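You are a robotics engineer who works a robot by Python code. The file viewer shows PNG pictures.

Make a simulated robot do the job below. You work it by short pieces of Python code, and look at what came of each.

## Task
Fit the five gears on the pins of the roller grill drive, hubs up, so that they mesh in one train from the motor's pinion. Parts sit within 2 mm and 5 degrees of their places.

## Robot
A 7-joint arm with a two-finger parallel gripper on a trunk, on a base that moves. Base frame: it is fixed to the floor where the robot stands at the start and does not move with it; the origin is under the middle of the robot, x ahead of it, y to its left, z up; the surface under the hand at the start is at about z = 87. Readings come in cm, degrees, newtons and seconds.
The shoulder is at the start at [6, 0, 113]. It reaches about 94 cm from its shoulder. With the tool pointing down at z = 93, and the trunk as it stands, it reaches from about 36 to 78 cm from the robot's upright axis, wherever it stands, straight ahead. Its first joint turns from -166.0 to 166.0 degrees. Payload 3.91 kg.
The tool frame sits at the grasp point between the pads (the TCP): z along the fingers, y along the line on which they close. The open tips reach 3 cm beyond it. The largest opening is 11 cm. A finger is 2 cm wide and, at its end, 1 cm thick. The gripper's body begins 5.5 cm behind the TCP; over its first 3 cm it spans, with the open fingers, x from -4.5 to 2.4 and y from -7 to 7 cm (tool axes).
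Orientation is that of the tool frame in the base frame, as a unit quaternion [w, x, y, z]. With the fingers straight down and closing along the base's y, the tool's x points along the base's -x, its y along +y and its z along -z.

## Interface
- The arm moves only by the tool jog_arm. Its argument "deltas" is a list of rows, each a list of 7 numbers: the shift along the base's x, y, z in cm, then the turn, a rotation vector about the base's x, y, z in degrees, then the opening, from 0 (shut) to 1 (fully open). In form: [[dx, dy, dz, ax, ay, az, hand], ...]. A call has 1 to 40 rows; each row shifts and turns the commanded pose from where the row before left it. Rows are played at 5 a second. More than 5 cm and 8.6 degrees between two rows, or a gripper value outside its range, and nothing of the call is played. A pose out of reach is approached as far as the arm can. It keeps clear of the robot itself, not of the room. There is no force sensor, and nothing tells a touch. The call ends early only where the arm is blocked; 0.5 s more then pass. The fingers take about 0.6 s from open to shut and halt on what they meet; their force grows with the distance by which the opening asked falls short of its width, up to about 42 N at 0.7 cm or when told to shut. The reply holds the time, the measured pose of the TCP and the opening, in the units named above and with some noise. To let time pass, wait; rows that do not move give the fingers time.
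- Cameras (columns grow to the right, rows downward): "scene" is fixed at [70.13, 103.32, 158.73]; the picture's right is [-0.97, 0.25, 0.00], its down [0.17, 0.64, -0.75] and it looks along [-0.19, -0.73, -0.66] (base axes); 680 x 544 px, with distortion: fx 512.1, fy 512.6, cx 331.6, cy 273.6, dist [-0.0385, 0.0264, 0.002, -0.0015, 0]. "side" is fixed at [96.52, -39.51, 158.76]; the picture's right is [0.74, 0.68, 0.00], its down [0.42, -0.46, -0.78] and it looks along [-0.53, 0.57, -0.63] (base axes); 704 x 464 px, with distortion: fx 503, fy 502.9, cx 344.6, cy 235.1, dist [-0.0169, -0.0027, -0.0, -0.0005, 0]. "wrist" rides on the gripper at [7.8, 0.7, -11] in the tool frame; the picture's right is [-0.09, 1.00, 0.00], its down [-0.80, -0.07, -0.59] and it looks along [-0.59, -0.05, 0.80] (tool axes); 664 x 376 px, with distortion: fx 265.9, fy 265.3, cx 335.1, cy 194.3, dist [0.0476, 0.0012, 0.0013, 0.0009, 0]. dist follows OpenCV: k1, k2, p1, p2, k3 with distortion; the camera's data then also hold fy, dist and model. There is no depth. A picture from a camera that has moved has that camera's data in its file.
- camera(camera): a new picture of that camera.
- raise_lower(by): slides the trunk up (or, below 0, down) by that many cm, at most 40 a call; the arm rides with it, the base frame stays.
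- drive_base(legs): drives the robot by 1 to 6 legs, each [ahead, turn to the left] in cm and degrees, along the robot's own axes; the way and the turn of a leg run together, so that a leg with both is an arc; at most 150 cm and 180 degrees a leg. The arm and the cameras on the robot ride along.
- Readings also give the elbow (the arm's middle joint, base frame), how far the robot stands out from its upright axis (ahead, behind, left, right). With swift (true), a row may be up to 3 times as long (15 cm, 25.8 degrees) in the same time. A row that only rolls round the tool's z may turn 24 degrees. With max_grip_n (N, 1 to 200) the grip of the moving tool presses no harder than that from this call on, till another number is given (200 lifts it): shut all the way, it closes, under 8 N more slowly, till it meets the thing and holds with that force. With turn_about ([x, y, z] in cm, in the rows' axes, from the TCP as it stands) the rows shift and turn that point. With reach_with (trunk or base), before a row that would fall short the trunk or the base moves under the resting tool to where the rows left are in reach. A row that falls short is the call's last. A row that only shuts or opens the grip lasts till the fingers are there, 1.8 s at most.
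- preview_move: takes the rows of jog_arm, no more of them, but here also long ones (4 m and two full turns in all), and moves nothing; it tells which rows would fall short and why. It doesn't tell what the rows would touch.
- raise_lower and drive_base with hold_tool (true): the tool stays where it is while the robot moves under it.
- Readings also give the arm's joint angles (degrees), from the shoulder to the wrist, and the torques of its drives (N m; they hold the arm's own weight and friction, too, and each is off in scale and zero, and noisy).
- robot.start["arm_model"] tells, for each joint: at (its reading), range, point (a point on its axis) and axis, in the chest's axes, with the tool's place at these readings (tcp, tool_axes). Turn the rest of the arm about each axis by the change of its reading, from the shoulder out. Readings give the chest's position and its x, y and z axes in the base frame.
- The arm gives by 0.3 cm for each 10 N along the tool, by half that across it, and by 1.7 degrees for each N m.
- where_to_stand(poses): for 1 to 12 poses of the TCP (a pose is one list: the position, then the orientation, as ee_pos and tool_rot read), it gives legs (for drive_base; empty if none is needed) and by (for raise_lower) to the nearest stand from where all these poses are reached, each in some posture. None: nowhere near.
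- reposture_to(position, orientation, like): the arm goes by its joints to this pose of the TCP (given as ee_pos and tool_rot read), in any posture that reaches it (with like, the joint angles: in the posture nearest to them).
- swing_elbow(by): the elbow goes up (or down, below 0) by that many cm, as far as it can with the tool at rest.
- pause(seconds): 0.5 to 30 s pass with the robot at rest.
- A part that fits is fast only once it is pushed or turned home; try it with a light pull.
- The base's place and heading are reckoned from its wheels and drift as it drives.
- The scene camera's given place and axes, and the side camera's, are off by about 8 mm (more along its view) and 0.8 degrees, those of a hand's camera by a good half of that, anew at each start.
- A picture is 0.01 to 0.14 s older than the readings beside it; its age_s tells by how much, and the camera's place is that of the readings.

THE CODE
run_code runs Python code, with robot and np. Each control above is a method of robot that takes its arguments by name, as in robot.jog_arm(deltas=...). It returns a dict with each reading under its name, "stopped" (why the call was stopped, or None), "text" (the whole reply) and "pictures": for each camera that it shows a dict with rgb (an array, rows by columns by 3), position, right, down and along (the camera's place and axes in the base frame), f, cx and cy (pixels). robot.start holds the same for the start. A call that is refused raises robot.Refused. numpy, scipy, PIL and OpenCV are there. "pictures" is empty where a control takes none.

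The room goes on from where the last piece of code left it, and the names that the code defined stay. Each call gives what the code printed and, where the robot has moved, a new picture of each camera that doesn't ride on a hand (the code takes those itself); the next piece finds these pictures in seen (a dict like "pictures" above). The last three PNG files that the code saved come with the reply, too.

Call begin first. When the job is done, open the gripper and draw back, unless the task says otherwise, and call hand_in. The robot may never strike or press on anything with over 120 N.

Request:
begin()

```text
The code runs in /workdir/runs/start0.
time_s: 0.0
ee_pos: [28.68, 29.56, 112.94]
tool_rot: [0.001, 0.0, 1.0, 0.0]
gripper_width: 11.02
joint angles: [-21.7, 4.9, 32.4, 121.2, -3.2, 54.8, 55.8]
joint torques: [-0.31, -8.92, 0.55, -6.36, -0.06, 0.04, 0.01]
elbow: [11.16, 4.21, 150.73]
trunk travel left (down, up): [-57.5, 3.5]
robot x, y, heading: [-0.06, -0.32, 0.0]
stands out: [34.3, 25.0, 36.6, 25.8]
chest position: [-0.11, 0.03, 113.03]
chest axes: [[1.0, 0.0, 0.0], [0.0, 1.0, -0.0002], [0.0, 0.0002, 1.0]]
at 0 s; pictures: scene, side
```

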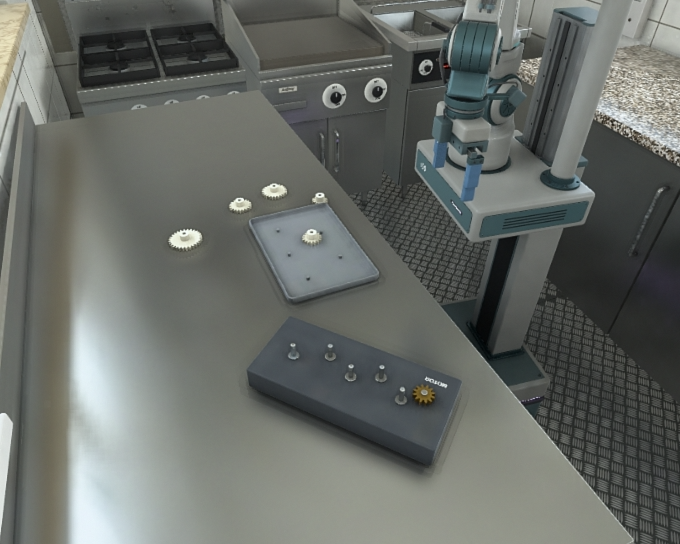

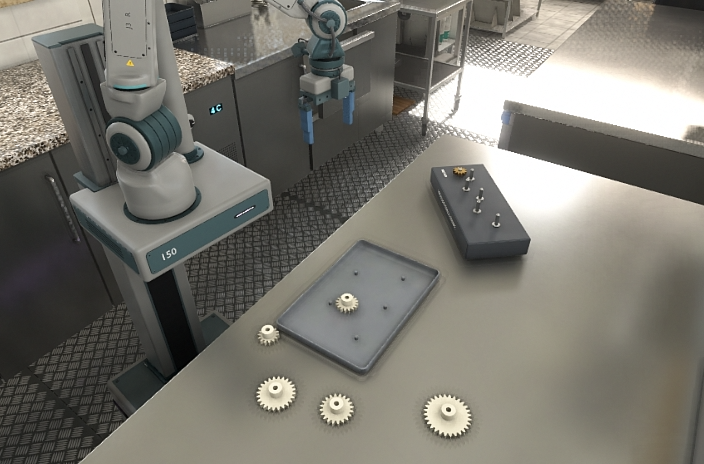

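```python
import numpy as np, cv2, json
from PIL import Image
s=robot.start
for k,v in s.items():
    if k not in('pictures',): print(k, v if k!='text' else '')
for k,p in s['pictures'].items():
    print(k,{a:b for a,b in p.items() if a!='rgb'})
def crop(p,box,name,z=4):
    im=p['rgb'] if isinstance(p,dict) else p
    x0,y0,x1,y1=box
    c=cv2.resize(np.ascontiguousarray(im[y0:y1,x0:x1]),None,fx=z,fy=z,interpolation=cv2.INTER_CUBIC)
    Image.fromarray(c).save(name)
crop(s['pictures']['scene'],(230,300,480,480),'a.png',4)
crop(s['pictures']['side'],(240,220,490,450),'b.png',4)
w=robot.camera(camera='wrist')
print({a:b for a,b in w['pictures']['wrist'].items() if a!='rgb'})
Image.fromarray(w['pictures']['wrist']['rgb']).save('c.png')
```

```text
stopped None
text 
time_s 0.0
ee_pos [28.68, 29.56, 112.94]
tool_rot [0.001, 0.0, 1.0, 0.0]
gripper_width 11.02
joint angles [-21.7, 4.9, 32.4, 121.2, -3.2, 54.8, 55.8]
joint torques [-0.31, -8.92, 0.55, -6.36, -0.06, 0.04, 0.01]
elbow [11.16, 4.21, 150.73]
trunk travel left (down, up) [-57.5, 3.5]
robot x, y, heading [-0.06, -0.32, 0.0]
stands out [34.3, 25.0, 36.6, 25.8]
chest position [-0.11, 0.03, 113.03]
chest axes [[1.0, 0.0, 0.0], [0.0, 1.0, -0.0002], [0.0, 0.0002, 1.0]]
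arm_model {'at': [-21.72, 4.87, 32.36, 121.18, -3.19, 54.75, 55.82], 'range': [[-164.0, 164.0], [-84.0, 118.0], [-147.0, 147.0], [2.0, 147.0], [-164.0, 164.0], [-115.0, 115.0], [-172.0, 172.0]], 'point': [[6.0, -0.02, -15.99], [6.0, -0.02, 0.01], [6.9, 0.34, 11.37], [11.2, 4.23, 37.6], [17.74, 13.48, 34.22], [28.65, 29.56, 20.49], [28.65, 29.56, 13.49]], 'axis': [[0.0, 0.0002, -1.0], [-0.37, 0.929, 0.0001], [0.0788, 0.0312, 0.9964], [-0.808, 0.5874, 0.0455], [0.4588, 0.6757, -0.577], [-0.8273, 0.5617, 0.0001], [0.0, 0.0001, -1.0]], 'slides': [False, False, False, False, False, False, False], 'tcp': [28.65, 29.56, -0.01], 'tool_axes': [[-1.0, 0.0, 0.0], [0.0, 1.0, 0.0001], [0.0, 0.0001, -1.0]]}
scene {'position': array([ 70.13, 103.32, 158.73]), 'right': array([-0.9676,  0.2526,  0.    ]), 'down': array([ 0.1664,  0.6372, -0.7525]), 'along': array([-0.1901, -0.7281, -0.6585]), 'f': 512.1, 'cx': 331.6, 'cy': 273.6, 'fy': 512.6, 'dist': array([-0.0385,  0.0264,  0.002 , -0.0015,  0.    ]), 'model': 'radial', 'age_s': 0.05}
wrist {'position': array([ 21.02,  30.36, 124.11]), 'right': array([8.810e-02, 9.961e-01, 1.000e-04]), 'down': array([ 0.8007, -0.0708,  0.5948]), 'along': array([ 0.5926, -0.0524, -0.8039]), 'f': 265.9, 'cx': 335.1, 'cy': 194.3, 'fy': 265.3, 'dist': array([0.0476, 0.0012, 0.0013, 0.0009, 0.    ]), 'model': 'radial', 'age_s': 0.036}
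side {'position': array([ 96.52, -39.51, 158.76]), 'right': array([0.737 , 0.6758, 0.    ]), 'down': array([ 0.4229, -0.4612, -0.78  ]), 'along': array([-0.5272,  0.5749, -0.6257]), 'f': 503.0, 'cx': 344.6, 'cy': 235.1, 'fy': 502.9, 'dist': array([-0.0169, -0.0027, -0.    , -0.0005,  0.    ]), 'model': 'radial', 'age_s': 0.046}
{'position': array([ 21.02,  30.36, 124.11]), 'right': array([8.810e-02, 9.961e-01, 1.000e-04]), 'down': array([ 0.8007, -0.0708,  0.5948]), 'along': array([ 0.5926, -0.0524, -0.8039]), 'f': 265.9, 'cx': 335.1, 'cy': 194.3, 'fy': 265.3, 'dist': array([0.0476, 0.0012, 0.0013, 0.0009, 0.    ]), 'model': 'radial', 'age_s': 0.036}
at 0 s; pictures: a.png, b.png, c.png
```

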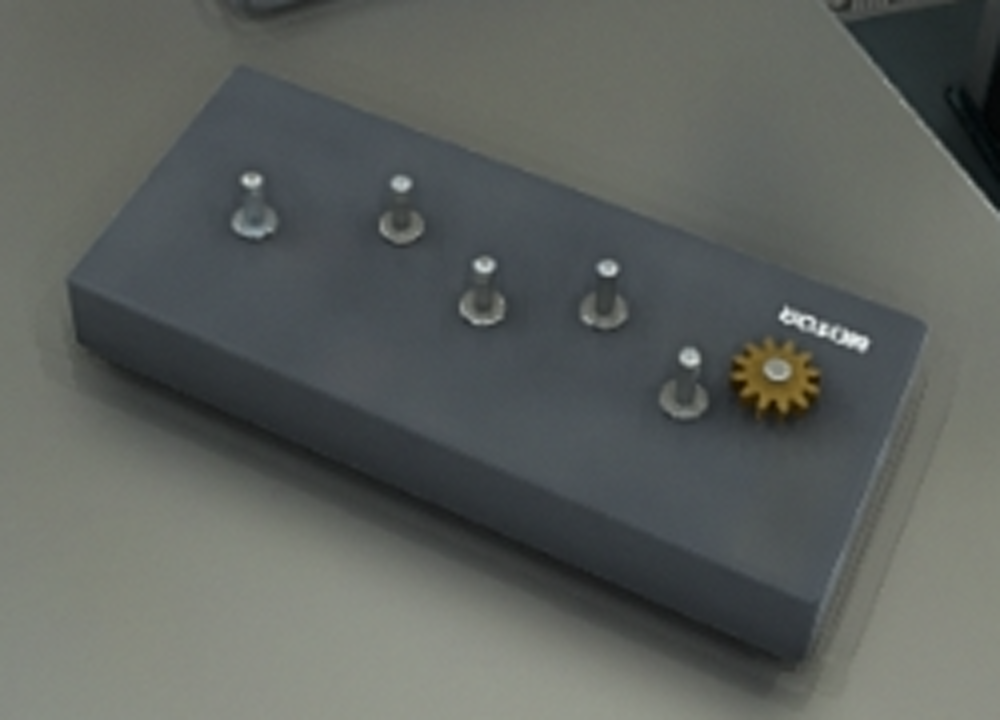

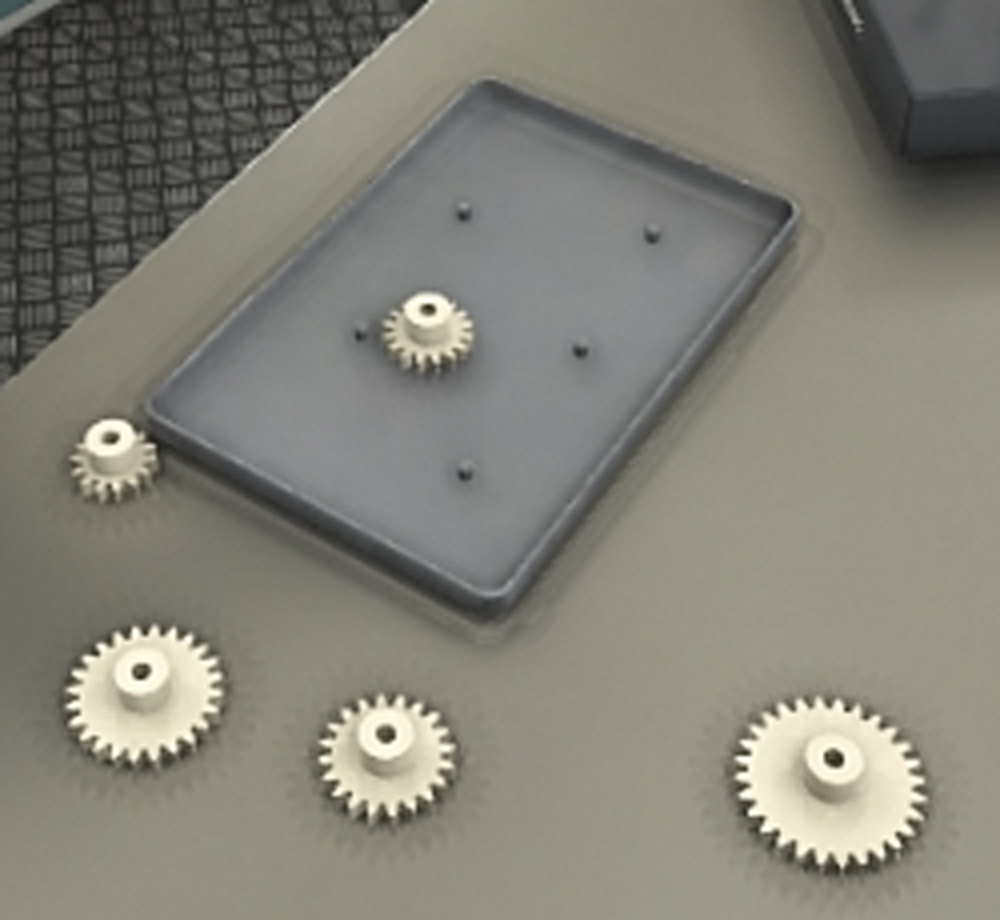

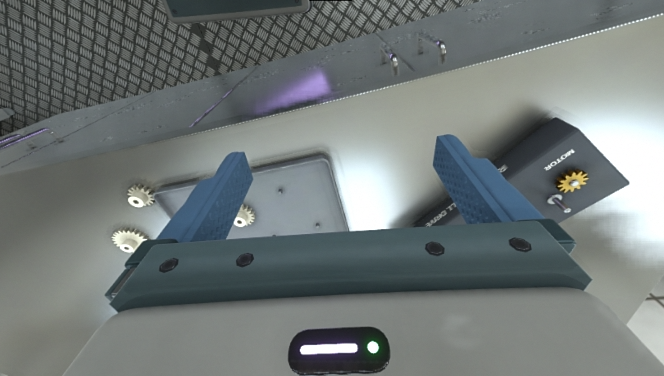

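```python
from scipy.spatial.transform import Rotation as Rot
from scipy.optimize import least_squares
def camR(p): return np.array([p['right'],p['down'],p['along']],float)
def K(p): return np.array([[p['f'],0,p['cx']],[0,p['fy'],p['cy']],[0,0,1.]])
def ray(p,uv):
    u=cv2.undistortPoints(np.array(uv,float).reshape(-1,1,2),K(p),np.array(p['dist'],float)).reshape(-1,2)
    d=np.c_[u,np.ones(len(u))]@camR(p)
    d/=np.linalg.norm(d,axis=1)[:,None]
    return d[0] if np.ndim(uv)==1 else d
def proj(p,X):
    X=np.array(X,float); one=X.ndim==1
    c=(X.reshape(-1,3)-p['position'])@camR(p).T
    x=c[:,0]/c[:,2]; y=c[:,1]/c[:,2]; k1,k2,p1,p2,k3=p['dist']
    r2=x*x+y*y; f=1+k1*r2+k2*r2**2+k3*r2**3
    xd=x*f+2*p1*x*y+p2*(r2+2*x*x); yd=y*f+p1*(r2+2*y*y)+2*p2*x*y
    o=np.c_[p['f']*xd+p['cx'],p['fy']*yd+p['cy']]
    return o[0] if one else o
def onz(p,uv,z):
    d=ray(p,uv); o=np.array(p['position'])
    t=(z-o[2])/d[...,2]
    return o+d*np.array(t)[...,None]
def tri(obs):
    A=np.zeros((3,3));b=np.zeros(3)
    for p,uv in obs:
        d=ray(p,uv);M=np.eye(3)-np.outer(d,d);A+=M;b+=M@p['position']
    X=np.linalg.solve(A,b)
    return X,[np.round(proj(p,X)-np.array(uv),1) for p,uv in obs]
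S0=s['pictures']['scene'];D0=s['pictures']['side']
crop(S0,(150,170,400,310),'a.png',4)
crop(D0,(420,150,540,270),'b.png',8)
np.set_printoptions(precision=2,suppress=True,linewidth=150)
```

```text
at 0 s; pictures: a.png, b.png
```

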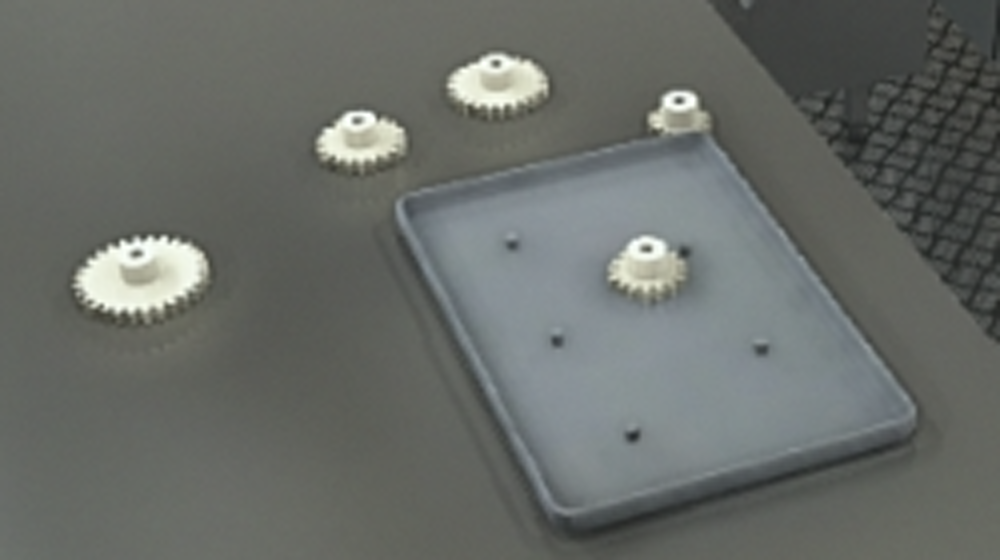

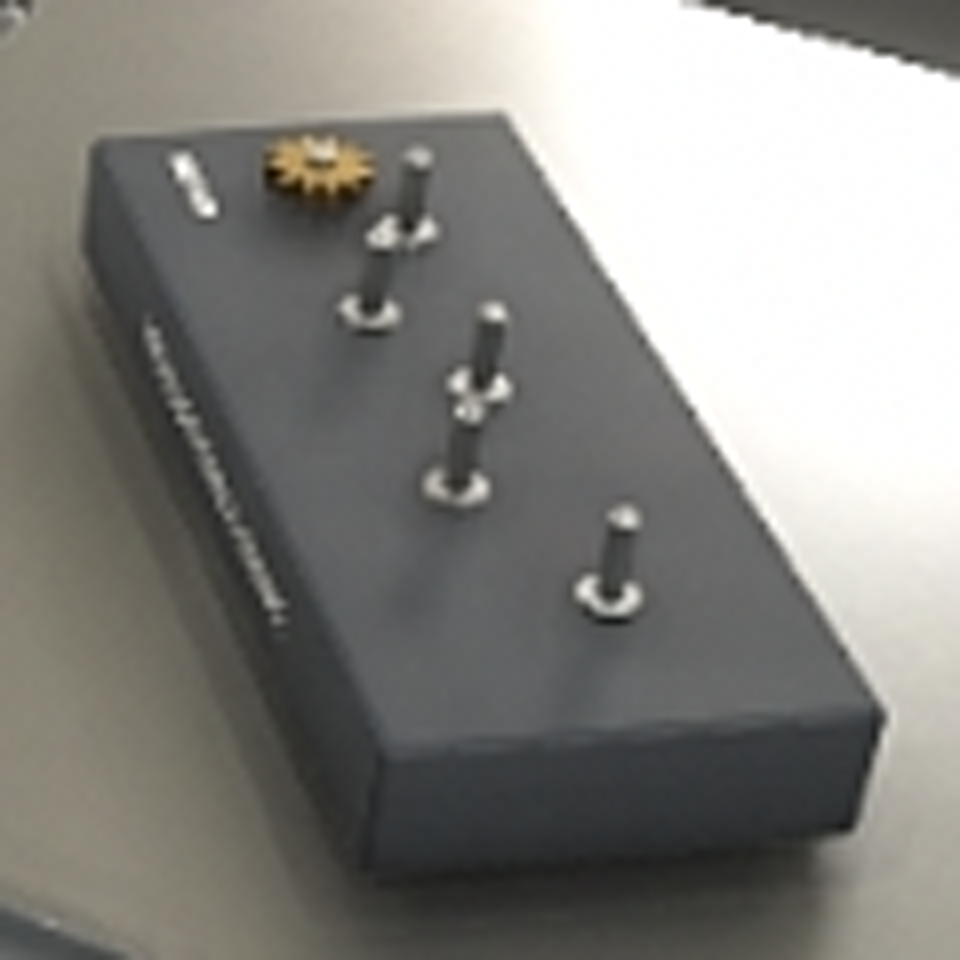

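```python
def uncrop(u,v,box,z): return ((u+0.5)/z-0.5+box[0],(v+0.5)/z-0.5+box[1])
gs={'big':((136,254),(833,758)),'mid':((358,121),(386,734)),'L':((496,63),(141,671)),'sm':((679,100),(109,438)),'tray':((646,247),(428,309))}
G0={}
for k,(a,b) in gs.items():
    X,e=tri([(S0,uncrop(*a,(150,170),4)),(D0,uncrop(*b,(240,220),4))]);G0[k]=X;print(k,X,e)
ps={'M':((777,369),(322,150)),'1':((689,356),(418,157)),'2':((607,267),(382,236)),'3':((484,264),(492,312)),'4':((401,183),(468,410)),'5':((252,180),(625,515)),
'b1':((683,399),(411,230)),'b2':((603,311),(371,312)),'b3':((482,306),(480,385)),'b4':((401,226),(457,487)),'b5':((254,221),(609,595)),
'c1':((926,325),(98,143)),'c2':((818,598),(502,113)),'c3':((68,281),(884,712)),'c4':((241,65),(383,755)),'c3b':((78,341),(850,830))}
P0={}
for k,(a,b) in ps.items():
    X,e=tri([(S0,uncrop(*a,(230,300),4)),(D0,uncrop(*b,(420,150),8))]);P0[k]=X;print(k,X,e)
ks=['M','1','2','3','4','5']
for a,b in zip(ks,ks[1:]): print(a,b,np.linalg.norm((P0[a]-P0[b])[:2]))
```

```text
big [78.9   3.75 88.8 ] [array([ 0.9, -0.4]), array([1.3, 0.7])]
mid [65.09 -7.13 88.59] [array([ 0.2, -0.2]), array([0.3, 0.2])]
L [ 55.67 -11.72  88.54] [array([-0.1,  0. ]), array([-0.1, -0.1])]
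sm [45.23 -4.5  88.44] [array([-0.2,  0.1]), array([-0.3, -0.3])]
tray [50.84 10.87 88.99] [array([-0.,  0.]), array([-0.1, -0.1])]
M [44.09 60.76 92.59] [array([ 0.5, -0.3]), array([0.2, 0.2])]
1 [47.66 60.25 94.01] [array([ 0.6, -0.4]), array([0.3, 0.3])]
2 [49.34 55.44 94.1 ] [array([ 0.6, -0.5]), array([0.4, 0.3])]
3 [53.97 54.04 94.11] [array([ 1. , -0.7]), array([0.6, 0.4])]
4 [56.1  49.14 94.15] [array([ 1.1, -0.7]), array([0.7, 0.5])]
5 [61.97 47.52 94.27] [array([ 1.4, -0.8]), array([1.1, 0.6])]
b1 [47.75 60.38 91.39] [array([ 0.3, -0.2]), array([0.2, 0.1])]
b2 [49.36 55.53 91.38] [array([ 0.6, -0.4]), array([0.3, 0.2])]
b3 [54.01 54.12 91.53] [array([ 0.9, -0.6]), array([0.6, 0.4])]
b4 [56.16 49.23 91.49] [array([ 0.9, -0.5]), array([0.6, 0.4])]
b5 [62.04 47.48 91.62] [array([ 1.3, -0.7]), array([0.9, 0.5])]
c1 [36.78 59.16 90.68] [array([-0.3,  0.2]), array([-0.2, -0.2])]
c2 [45.8  69.39 90.87] [array([ 0.4, -0.3]), array([0.2, 0.1])]
c3 [69.95 48.36 91.26] [array([ 1.9, -0.9]), array([1.5, 0.7])]
c4 [60.8  37.91 91.11] [array([ 0.9, -0.5]), array([0.7, 0.4])]
c3b [69.98 48.33 87.16] [array([ 1.8, -0.9]), array([1.4, 0.7])]
M 1 3.6044883971421973
1 2 5.089639318116065
2 3 4.8382204875685915
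3 4 5.33977226204718
4 5 6.095616558473759
at 0 s; pictures: none, as the robot has not moved
```

```python
for uv in [(258,91),(350,197),(450,316),(540,425),(633,541)]: print(onz(S0,uv,86.7))
for uv in [(82,462),(240,318),(345,222),(441,138)]: print(onz(D0,uv,86.7))
print('chest')
print(tri([(S0,(477,217)),(D0,(270,181))]))
print(tri([(S0,(477,241)),(D0,(272,210))]))
print(tri([(S0,(416,143)),(D0,(146,254))]))
q=[0,0,1,0]
poses=[[*G0[k][:2],90]+q for k in G0]+[[*P0[k][:2],z]+q for k in '15' for z in (95,108)]
r=robot.where_to_stand(poses=poses);print(r['text'])
```

```text
[ 49.72 -80.79  86.7 ]
[37.16 -4.15 86.7 ]
[30.09 41.69 86.7 ]
[26.2  67.81 86.7 ]
[23.69 86.87 86.7 ]
[ 43.42 -38.81  86.7 ]
[38.18 -5.3  86.7 ]
[32.52 30.42 86.7 ]
[25.58 80.95 86.7 ]
chest
(array([16.09, 22.37, 94.77]), [array([ 0.3, -0.3]), array([0.2, 0.3])])
(array([15.12, 22.13, 86.94]), [array([-2.6,  2.7]), array([-2.2, -2.8])])
(array([ 17.57, -11.24,  95.31]), [array([-1.8,  2.3]), array([-2.4, -3.2])])
legs: [[0.0, 45.0], [10.61, 0.0], [0.0, -45.0]]
by: 0.0
at 0 s; pictures: scene, side
```

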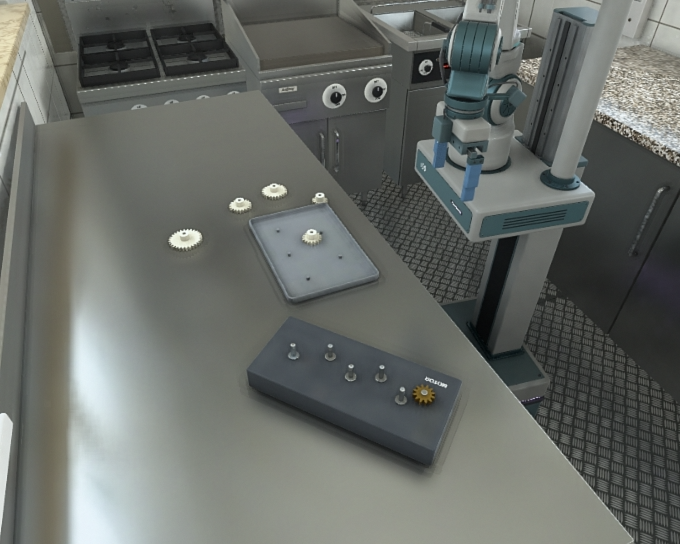

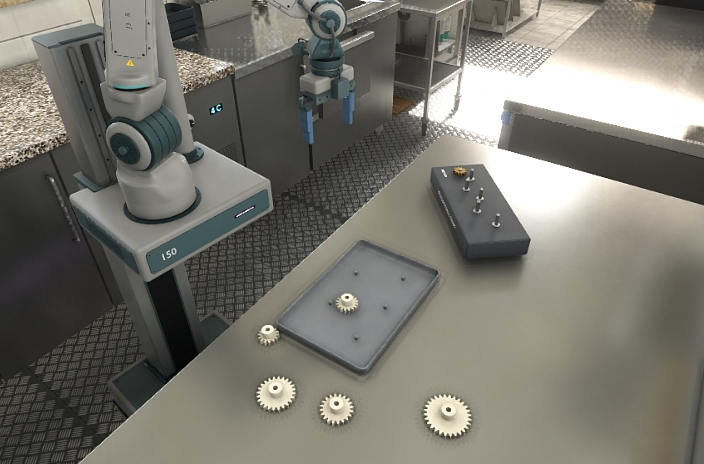

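```python
W0=w['pictures']['wrist']
crop(S0,(400,180,680,460),'a.png',3)
crop(D0,(0,130,300,464),'b.png',3)
for z in (10,15,20,25,30):
    print(z,onz(W0,(172,23),z),onz(W0,(308,10),z), onz(S0,(548,379),z), onz(S0,(521,347),z),onz(D0,(107,382),z),onz(D0,(218,312),z))
for uv in [(598,110),(679,157)]: print(onz(S0,uv,90))
for uv in [(0,165),(230,62)]: print(onz(D0,uv,90))
print('cabinet foot')
for uv in [(0,138),(200,80),(480,2)]: print(onz(W0,uv,0),onz(W0,uv,10))
```

```text
10 [ 24.82 -27.85  10.  ] [24.65 20.54 10.  ] [-33.66  14.04  10.  ] [-32.    -1.92  10.  ] [-34.51 -18.84  10.  ] [-32.88  27.17  10.  ]
15 [ 24.66 -25.3   15.  ] [24.49 20.97 15.  ] [-30.17  17.04  15.  ] [-28.57   1.62  15.  ] [-30.11 -19.54  15.  ] [-28.53  24.93  15.  ]
20 [ 24.49 -22.75  20.  ] [24.33 21.4  20.  ] [-26.68  20.04  20.  ] [-25.13   5.16  20.  ] [-25.7  -20.23  20.  ] [-24.18  22.69  20.  ]
25 [ 24.32 -20.2   25.  ] [24.17 21.83 25.  ] [-23.19  23.05  25.  ] [-21.7   8.7  25. ] [-21.3  -20.92  25.  ] [-19.83  20.45  25.  ]
30 [ 24.16 -17.65  30.  ] [24.01 22.26 30.  ] [-19.7   26.05  30.  ] [-18.27  12.24  30.  ] [-16.89 -21.62  30.  ] [-15.48  18.21  30.  ]
[-55.1 -29.6  90. ]
[-57.26   3.62  90.  ]
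[-49.46 -16.46  90.  ]
[-65.79  72.31  90.  ]
cabinet foot
[  65.12 -132.93    0.  ] [  61.57 -119.77   10.  ]
[ 45.65 -30.72  -0.  ] [ 43.66 -25.8   10.  ]
[28.96 83.27  0.  ] [28.32 79.01 10.  ]
at 0 s; pictures: a.png, b.png
```

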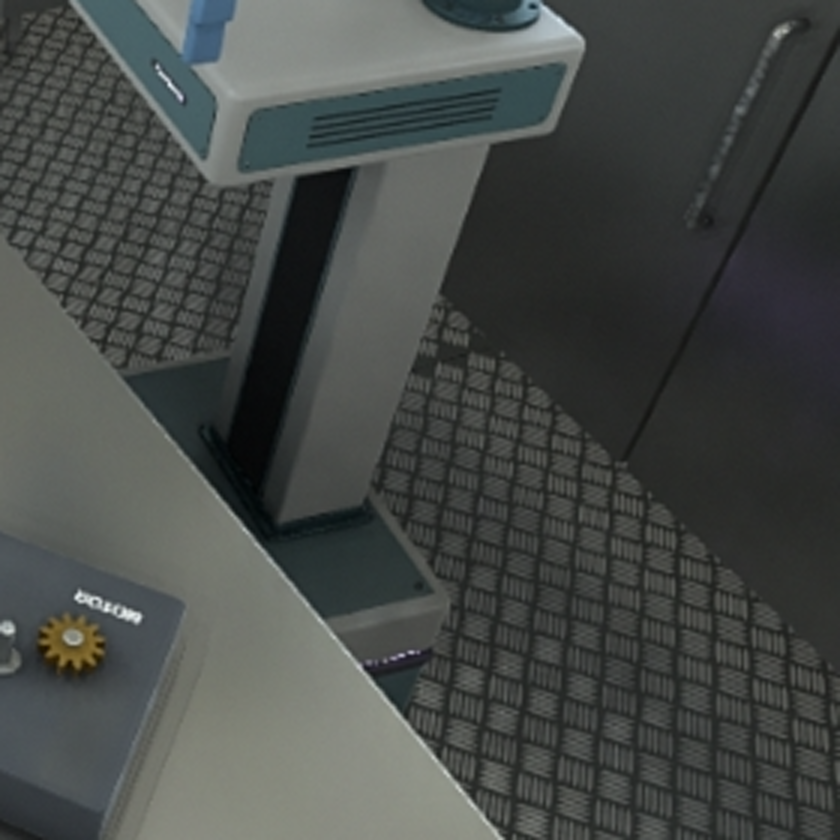

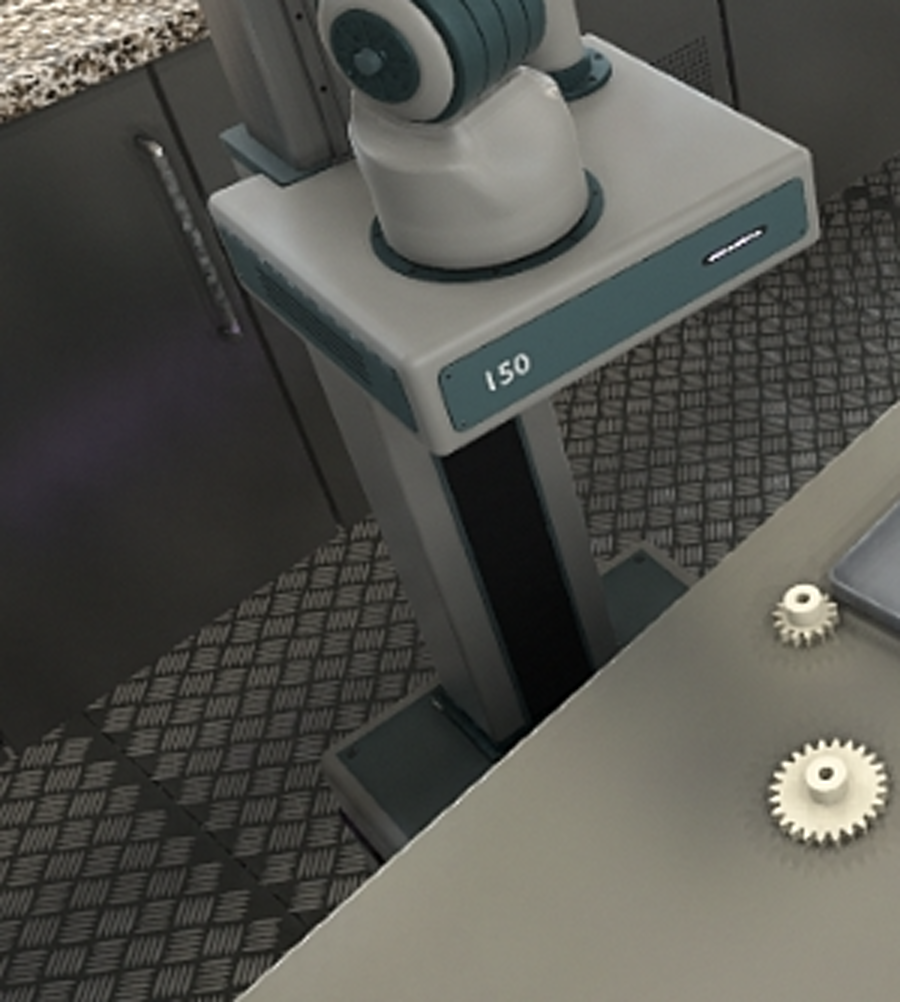

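```python
r=robot.drive_base(legs=[[0,80],[10.5,0],[0,-71.2],[5.5,0]]);print(r['text'])
L=[]
for i in range(8):
    r=robot.camera(camera='wrist');L.append(r['ee_pos']+r['tool_rot'] if 'ee_pos' in r else None)
print(r.keys());print(L)
Image.fromarray(r['pictures']['wrist']['rgb']).save('c.png')
```

```text
time_s: 8.5
ee_pos: [30.13, 45.57, 112.94]
tool_rot: [0.0, -0.088, 0.996, 0.0]
gripper_width: 11.02
joint angles: [-21.8, 4.9, 32.3, 121.1, -3.2, 54.8, 55.9]
joint torques: [-0.34, -8.91, 0.46, -6.35, -0.01, 0.07, -0.03]
elbow: [17.35, 17.58, 150.51]
trunk travel left (down, up): [-57.5, 3.5]
robot x, y, heading: [7.07, 11.31, 10.3]
stands out: [34.3, 25.8, 36.6, 25.8]
chest position: [7.32, 11.37, 113.04]
chest axes: [[0.9842, 0.1771, -0.0005], [-0.1771, 0.9842, -0.0002], [0.0004, 0.0002, 1.0]]
dict_keys(['stopped', 'text', 'taken', 'pictures'])
[None, None, None, None, None, None, None, None]
at 9 s; pictures: scene, side, c.png
```

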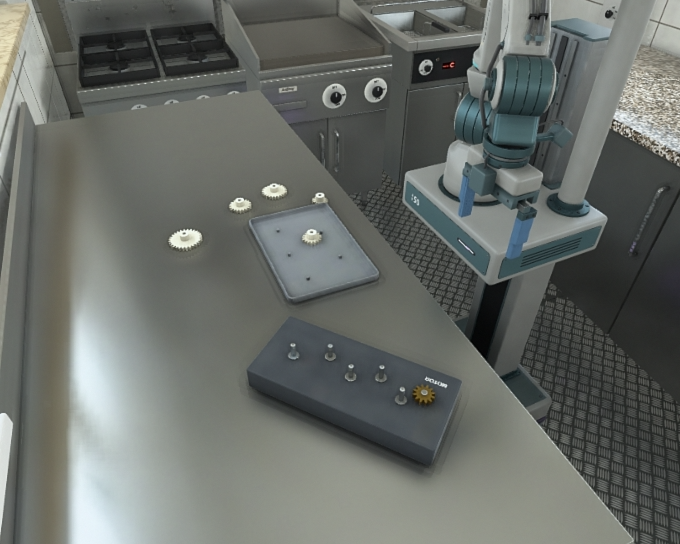

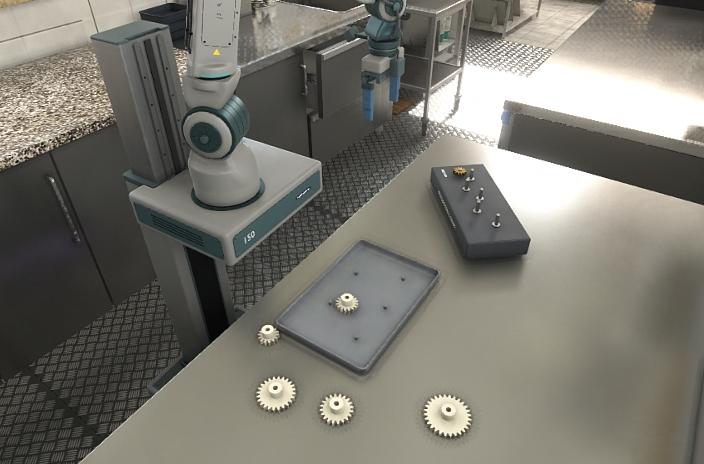

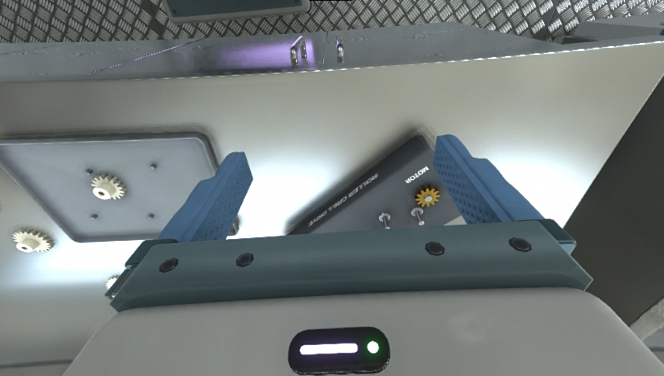

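```python
print(r['taken'])
def q2R(q): return Rot.from_quat([q[1],q[2],q[3],q[0]])
def R2q(R):
    x=R.as_quat(); return [x[3],x[0],x[1],x[2]]
RD=q2R([0,0,1,0])
def Rz(a): return Rot.from_euler('z',a,degrees=True)
def down(yaw,tilt=0): return Rz(yaw)*Rot.from_euler('y',tilt,degrees=True)*RD
ST={'hand':1.0}
def upd(r):
    if 'ee_pos' in r:
        ST['p']=np.array(r['ee_pos'],float);ST['R']=q2R(r['tool_rot']);ST['r']=r
    if r.get('stopped'): print('STOPPED',r['stopped'])
    return r
def rows_to(p,R=None,hand=None,step=3.0,astep=7.0,p0=None,R0=None):
    p0=ST['p'] if p0 is None else p0; R0=ST['R'] if R0 is None else R0
    d=np.array(p,float)-p0; rv=np.zeros(3) if R is None else (R*R0.inv()).as_rotvec(degrees=True)
    n=int(max(1,np.ceil(np.linalg.norm(d)/step),np.ceil(np.linalg.norm(rv)/astep)))
    h=ST['hand'] if hand is None else hand
    return [[*map(float,d/n),*map(float,rv/n),float(h)]]*n
def jog(rows,**k):
    for i in range(0,len(rows),40):
        r=upd(robot.jog_arm(deltas=rows[i:i+40],**k)); ST['hand']=rows[min(i+39,len(rows)-1)][6]
        if r.get('stopped'): break
    return r
def go(p,R=None,hand=None,step=3.0,astep=7.0,**k):
    return jog(rows_to(p,R,hand,step,astep),**k)
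def rd(t=0.5): return upd(robot.pause(seconds=t))
def show():
    r=ST['r'];e=(ST['R']*RD.inv()).as_euler('xyz',degrees=True)
    print('p',ST['p'],'rpy',e,'w',r['gripper_width'],'J',r['joint angles'],'T',r['joint torques'],'chest',r['chest position'])
for i in range(6):
    rd();show()
for k,X in list(G0.items())+[(k,P0[k]) for k in '135']:
    for z in (90,108) if k in G0 else (95,110):
        yaw=np.degrees(np.arctan2(X[1]-12,X[0]-13))
        t=robot.preview_move(deltas=rows_to([X[0],X[1],z],down(yaw),step=10,astep=20))['text'];print(k,z,round(yaw),t[:300])
```

```text
p [ 30.15  45.61 112.97] rpy [ 0.   0.  10.1] w 11.02 J [-21.7, 4.9, 32.3, 121.2, -3.2, 54.8, 55.8] T [-0.18, -9.07, 0.58, -6.43, -0.04, 0.05, 0.02] chest [7.14, 11.44, 113.0]
p [ 30.17  45.61 112.97] rpy [ 0.   0.  10.1] w 11.02 J [-21.7, 4.9, 32.3, 121.2, -3.2, 54.8, 55.8] T [-0.36, -8.93, 0.45, -6.52, -0.06, 0.06, 0.01] chest [7.15, 11.45, 113.0]
p [ 30.17  45.61 112.97] rpy [ 0.   0.  10.1] w 11.02 J [-21.7, 4.9, 32.3, 121.2, -3.2, 54.8, 55.8] T [-0.25, -8.93, 0.62, -6.36, -0.04, 0.03, 0.02] chest [7.16, 11.45, 113.0]
p [ 30.17  45.61 112.97] rpy [ 0.   0.  10.1] w 11.02 J [-21.7, 4.9, 32.3, 121.2, -3.2, 54.8, 55.8] T [-0.47, -9.11, 0.53, -6.33, -0.05, 0.04, -0.01] chest [7.16, 11.45, 113.0]
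p [ 30.17  45.61 112.97] rpy [ 0.   0.  10.1] w 11.02 J [-21.7, 4.9, 32.3, 121.2, -3.2, 54.8, 55.8] T [-0.37, -9.07, 0.5, -6.3, -0.06, 0.02, -0.01] chest [7.15, 11.45, 113.0]
p [ 30.17  45.61 112.97] rpy [ 0.   0.  10.1] w 11.02 J [-21.7, 4.9, 32.3, 121.2, -3.2, 54.8, 55.8] T [-0.46, -9.07, 0.37, -6.5, -0.05, 0.05, 0.04] chest [7.15, 11.45, 113.0]
big 90 -7 every row is in reach
big 108 -7 every row is in reach
mid 90 -20 every row is in reach
mid 108 -20 every row is in reach
L 90 -29 every row is in reach
L 108 -29 every row is in reach
sm 90 -27 would fall short: row 3, 4, 5 (row 3: joint 4 at its end (1 is at the shoulder); short by 2.4 cm and 2.0 degrees; another posture of the arm reaches the last pose; with reach_with the robot looks for a place from which the rows are in reach)
sm 108 -27 every row is in reach
tray 90 -2 every row is in reach
tray 108 -2 every row is in reach
1 95 54 every row is in reach
1 110 54 every row is in reach
3 95 46 every row is in reach
3 110 46 every row is in reach
5 95 36 every row is in reach
5 110 36 every row is in reach
at 12 s; pictures: scene, side
```

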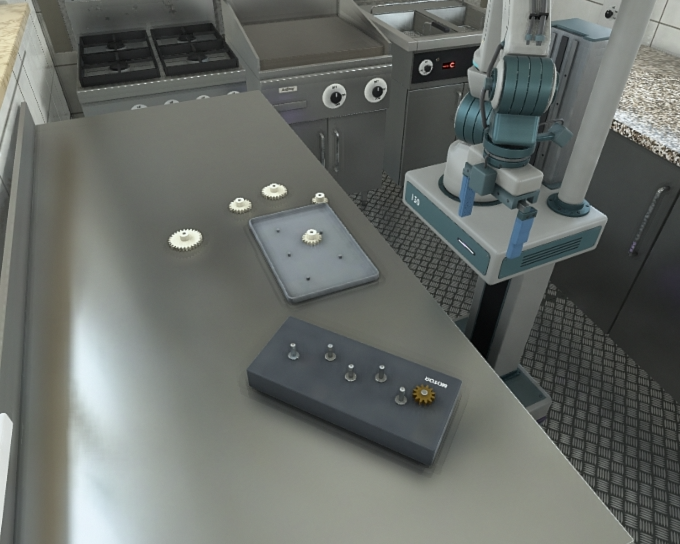

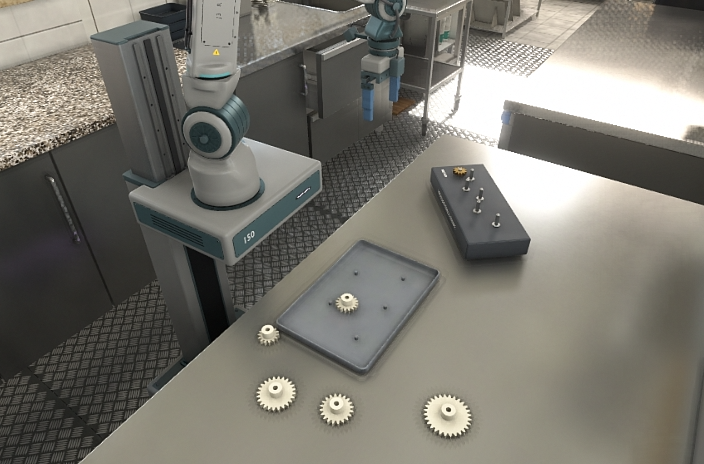

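```python
import pickle
VIEWS=[]
def snap(name=None,z=2,tag=''):
    rd(0.5)
    p=robot.camera(camera='wrist')['pictures']['wrist']
    p=dict(p);p['tp']=ST['p'].copy();p['tR']=ST['R'];p['tag']=tag;p['w']=ST['r']['gripper_width'];p['J']=ST['r']['joint angles']
    VIEWS.append(p)
    if name: crop(p,(0,0,664,376),name,z)
    return p
go([50,50,110],down(46));show()
go([55,55,103],down(46));show()
v=snap('a.png',tag='drive')
```

```text
p [ 49.8   49.89 109.94] rpy [-0.09 -0.21 46.41] w 11.02 J [-13.8, 29.4, 29.7, 94.3, -16.3, 60.5, 12.2] T [-0.58, -16.84, 2.4, -6.41, -0.17, -0.03, 0.02] chest [7.11, 11.43, 113.0]
p [ 55.18  55.16 103.26] rpy [-0.11  0.04 45.9 ] w 11.02 J [-19.3, 44.4, 26.0, 79.6, -20.6, 60.8, 13.3] T [0.04, -21.36, 3.2, -6.07, -0.14, -0.01, 0.01] chest [7.15, 11.45, 113.01]
at 15 s; pictures: scene, side, a.png
```

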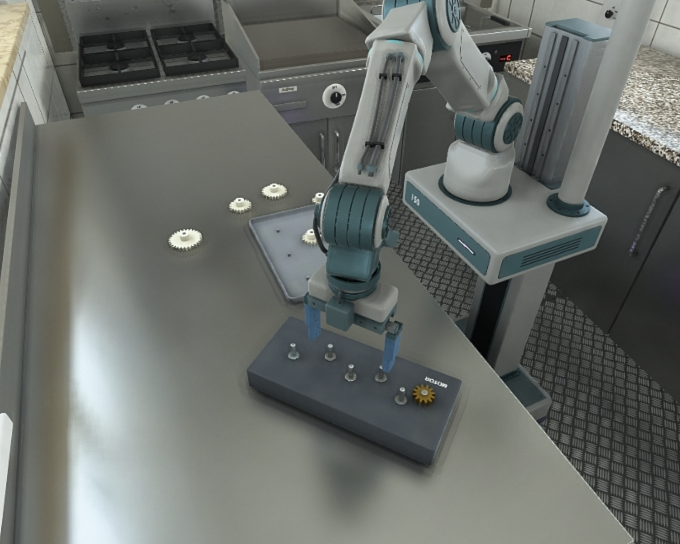

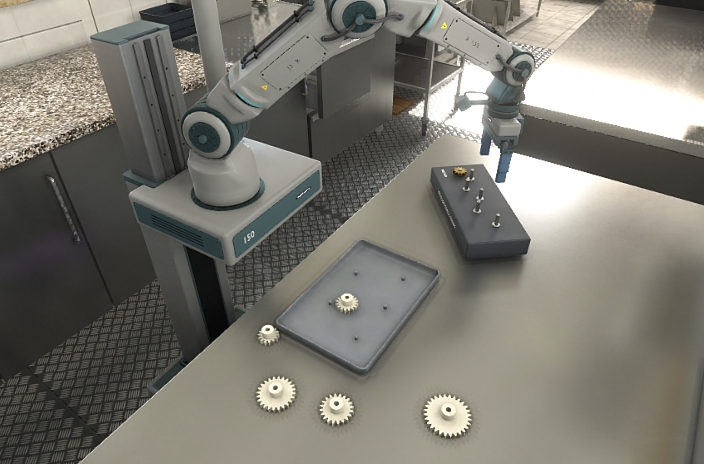

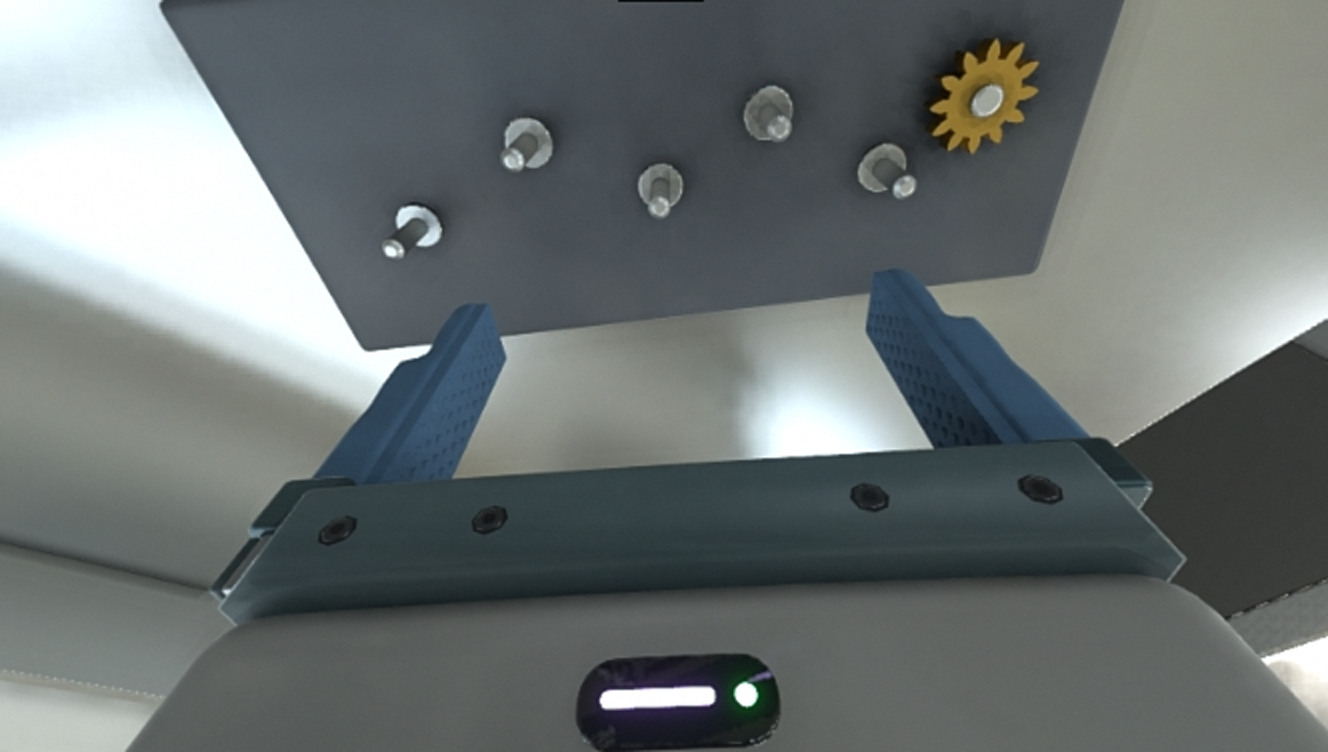

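```python
show()
def sync():
    ST['cp']=ST['p'].copy();ST['cR']=ST['R']
def cgo(p,R=None,hand=None,step=3.0,astep=7.0,**k):
    R=ST['cR'] if R is None else R
    r=jog(rows_to(p,R,hand,step,astep,p0=ST['cp'],R0=ST['cR']),**k)
    ST['cp']=np.array(p,float);ST['cR']=R
    if r.get('stopped') or 'fell short' in r['text'] or 'short' in r['text']:
        print(r['text']);sync()
    return r
sync()
C=np.array([53.,55.,0])
def viewpose(c,yaw,z,off):
    return np.array([c[0],c[1],z])+Rz(yaw).apply([off,0,0])
for yaw,z,off in [(46,99,1),(46,108,2),(0,101,1),(-40,102,1),(90,101,1),(135,102,1)]:
    cgo(viewpose(C,yaw,z,off),down(yaw))
    v=snap(tag='drive');print(ST['cp'],yaw);show()
ims=[v['rgb'][:250] for v in VIEWS[1:]]
Image.fromarray(np.vstack([np.hstack(ims[i:i+2]) for i in (0,2,4)])).save('a.png')
```

```text
p [ 55.16  55.13 103.28] rpy [-0.11  0.04 45.9 ] w 11.02 J [-19.3, 44.3, 26.0, 79.8, -20.6, 60.7, 13.3] T [-0.04, -21.72, 3.41, -5.98, -0.07, -0.01, -0.01] chest [7.16, 11.45, 113.0]
[53.69 55.72 99.  ] 46
p [53.54 55.63 98.9 ] rpy [-0.11  0.04 45.9 ] w 11.02 J [-21.2, 46.4, 24.7, 83.4, -21.7, 55.0, 15.9] T [-0.21, -21.6, 3.27, -6.2, -0.05, 0.07, 0.0] chest [7.16, 11.45, 113.0]
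[ 54.39  56.44 108.  ] 46
p [ 54.46  56.47 107.78] rpy [-0.11  0.04 45.9 ] w 11.02 J [-19.9, 42.3, 28.0, 75.7, -20.1, 66.9, 13.8] T [-0.39, -20.75, 3.18, -6.43, -0.05, 0.06, 0.03] chest [7.16, 11.45, 112.96]
[ 54.  55. 101.] 0
p [ 53.99  54.78 100.83] rpy [ 0.11  0.46 -0.11] w 11.02 J [-25.6, 43.1, 15.8, 83.4, -12.8, 55.6, 54.9] T [-0.26, -21.26, 2.08, -6.27, -0.05, 0.1, -0.04] chest [7.16, 11.45, 112.96]
[ 53.77  54.36 102.  ] -40
p [ 53.73  54.15 101.9 ] rpy [ -0.08   0.22 -40.24] w 11.02 J [-31.7, 40.5, 6.0, 84.8, -4.5, 55.0, 89.2] T [-0.35, -20.73, 0.89, -6.58, -0.1, 0.08, -0.02] chest [7.16, 11.45, 112.96]
[ 53.  56. 101.] 90
p [ 52.93  56.09 100.83] rpy [ 0.24  0.24 89.68] w 11.02 J [-14.8, 47.8, 36.7, 82.8, -30.8, 59.9, -21.2] T [-0.41, -21.24, 4.74, -5.8, -0.07, 0.06, 0.04] chest [7.23, 11.37, 113.03]
[ 52.29  55.71 102.  ] 135
p [ 52.35  55.76 101.91] rpy [  0.23   0.34 134.57] w 11.02 J [-9.7, 49.2, 45.9, 84.4, -38.0, 62.8, -60.9] T [-0.32, -20.46, 5.83, -5.32, -0.09, 0.04, 0.03] chest [7.23, 11.37, 113.03]
at 30 s; pictures: scene, side, a.png
```

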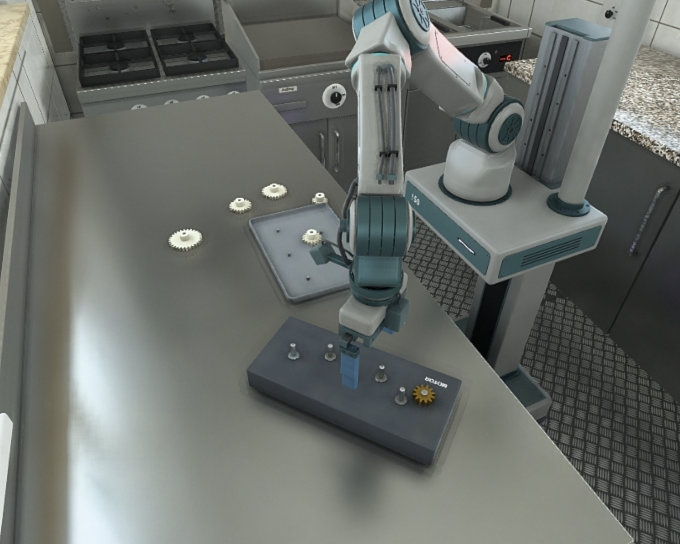

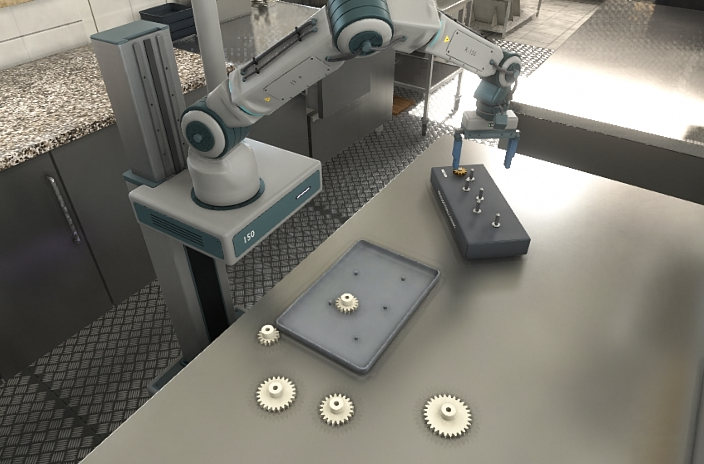

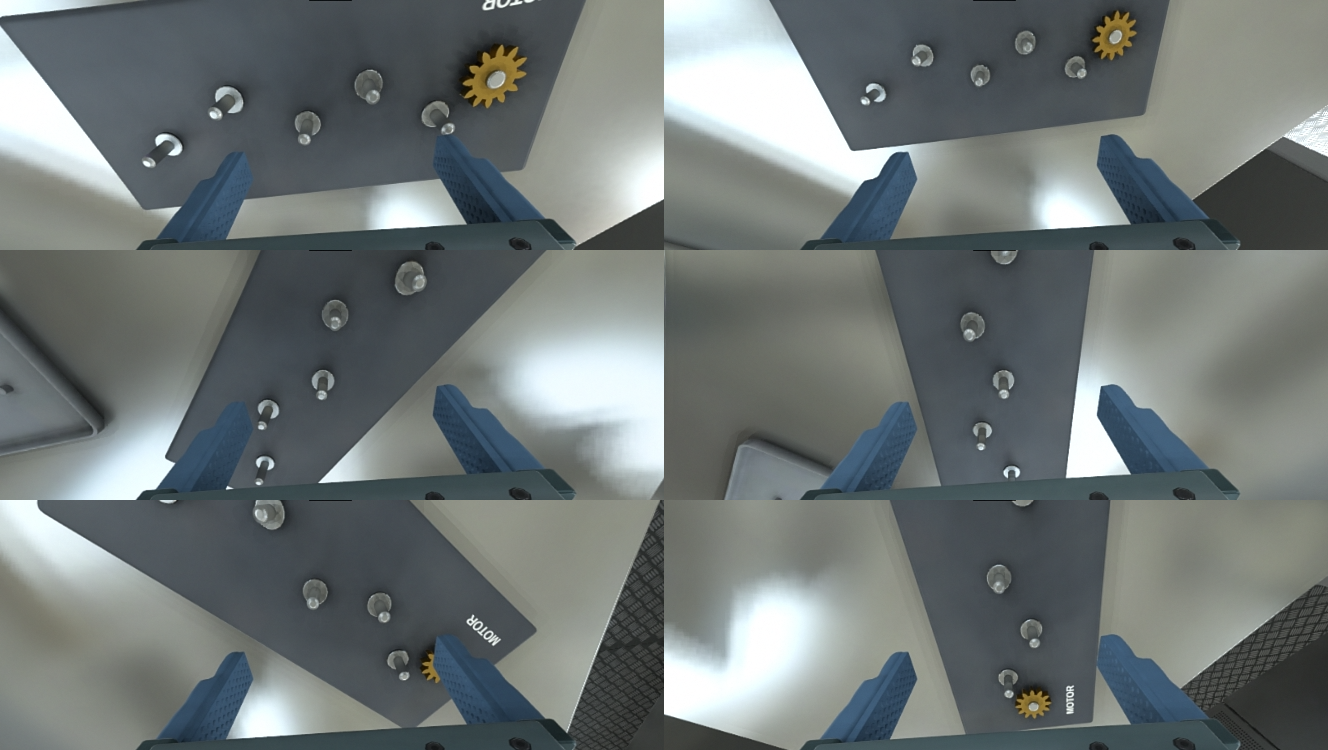

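```python
cgo(viewpose(C,46,106,1),down(46))
def patch(p,uv,h=20,z=6):
    M=np.array([[1/z,0,uv[0]-h+0.5/z],[0,1/z,uv[1]-h+0.5/z]])
    return cv2.warpAffine(p['rgb'],M,(2*h*z,2*h*z),flags=cv2.INTER_CUBIC|cv2.WARP_INVERSE_MAP)
rows=[]
for v in [VIEWS[i] for i in (0,1,3,5)]:
    rows.append(np.hstack([patch(v,proj(v,(P0[k]+[0,0,-1.2])),24,5) for k in 'M12345']))
Image.fromarray(np.vstack(rows)).save('a.png')
for v in VIEWS:
    Rt=v['tR'].as_matrix()
    print(Rt.T@(v['position']-v['tp']), (camR(v)@Rt).round(4).tolist(), v['age_s'])
```

```text
[  7.85   0.64 -10.99] [[-0.0881, 0.9961, 0.0008], [-0.8015, -0.0704, -0.5938], [-0.5915, -0.0529, 0.8046]] 0.047
[  7.72   0.64 -11.18] [[-0.0889, 0.9961, -0.0012], [-0.7999, -0.072, -0.5958], [-0.5936, -0.0519, 0.8031]] 0.031
[  7.84   0.54 -11.16] [[-0.0898, 0.996, -0.0004], [-0.8001, -0.0724, -0.5954], [-0.5931, -0.0531, 0.8033]] 0.049
[  7.72   0.76 -11.11] [[-0.087, 0.9962, 0.0017], [-0.8013, -0.069, -0.5943], [-0.592, -0.0531, 0.8043]] 0.05
[  7.74   0.74 -11.04] [[-0.0857, 0.9963, -0.0012], [-0.8009, -0.0696, -0.5947], [-0.5927, -0.05, 0.8038]] 0.051
[  7.85   0.65 -11.25] [[-0.0901, 0.9959, 0.0009], [-0.8008, -0.0719, -0.5946], [-0.5921, -0.0543, 0.8041]] 0.053
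[  7.76   0.8  -11.05] [[-0.0883, 0.996, 0.0002], [-0.8011, -0.071, -0.5943], [-0.5919, -0.0527, 0.8043]] 0.021
at 33 s; pictures: scene, side, a.png
```

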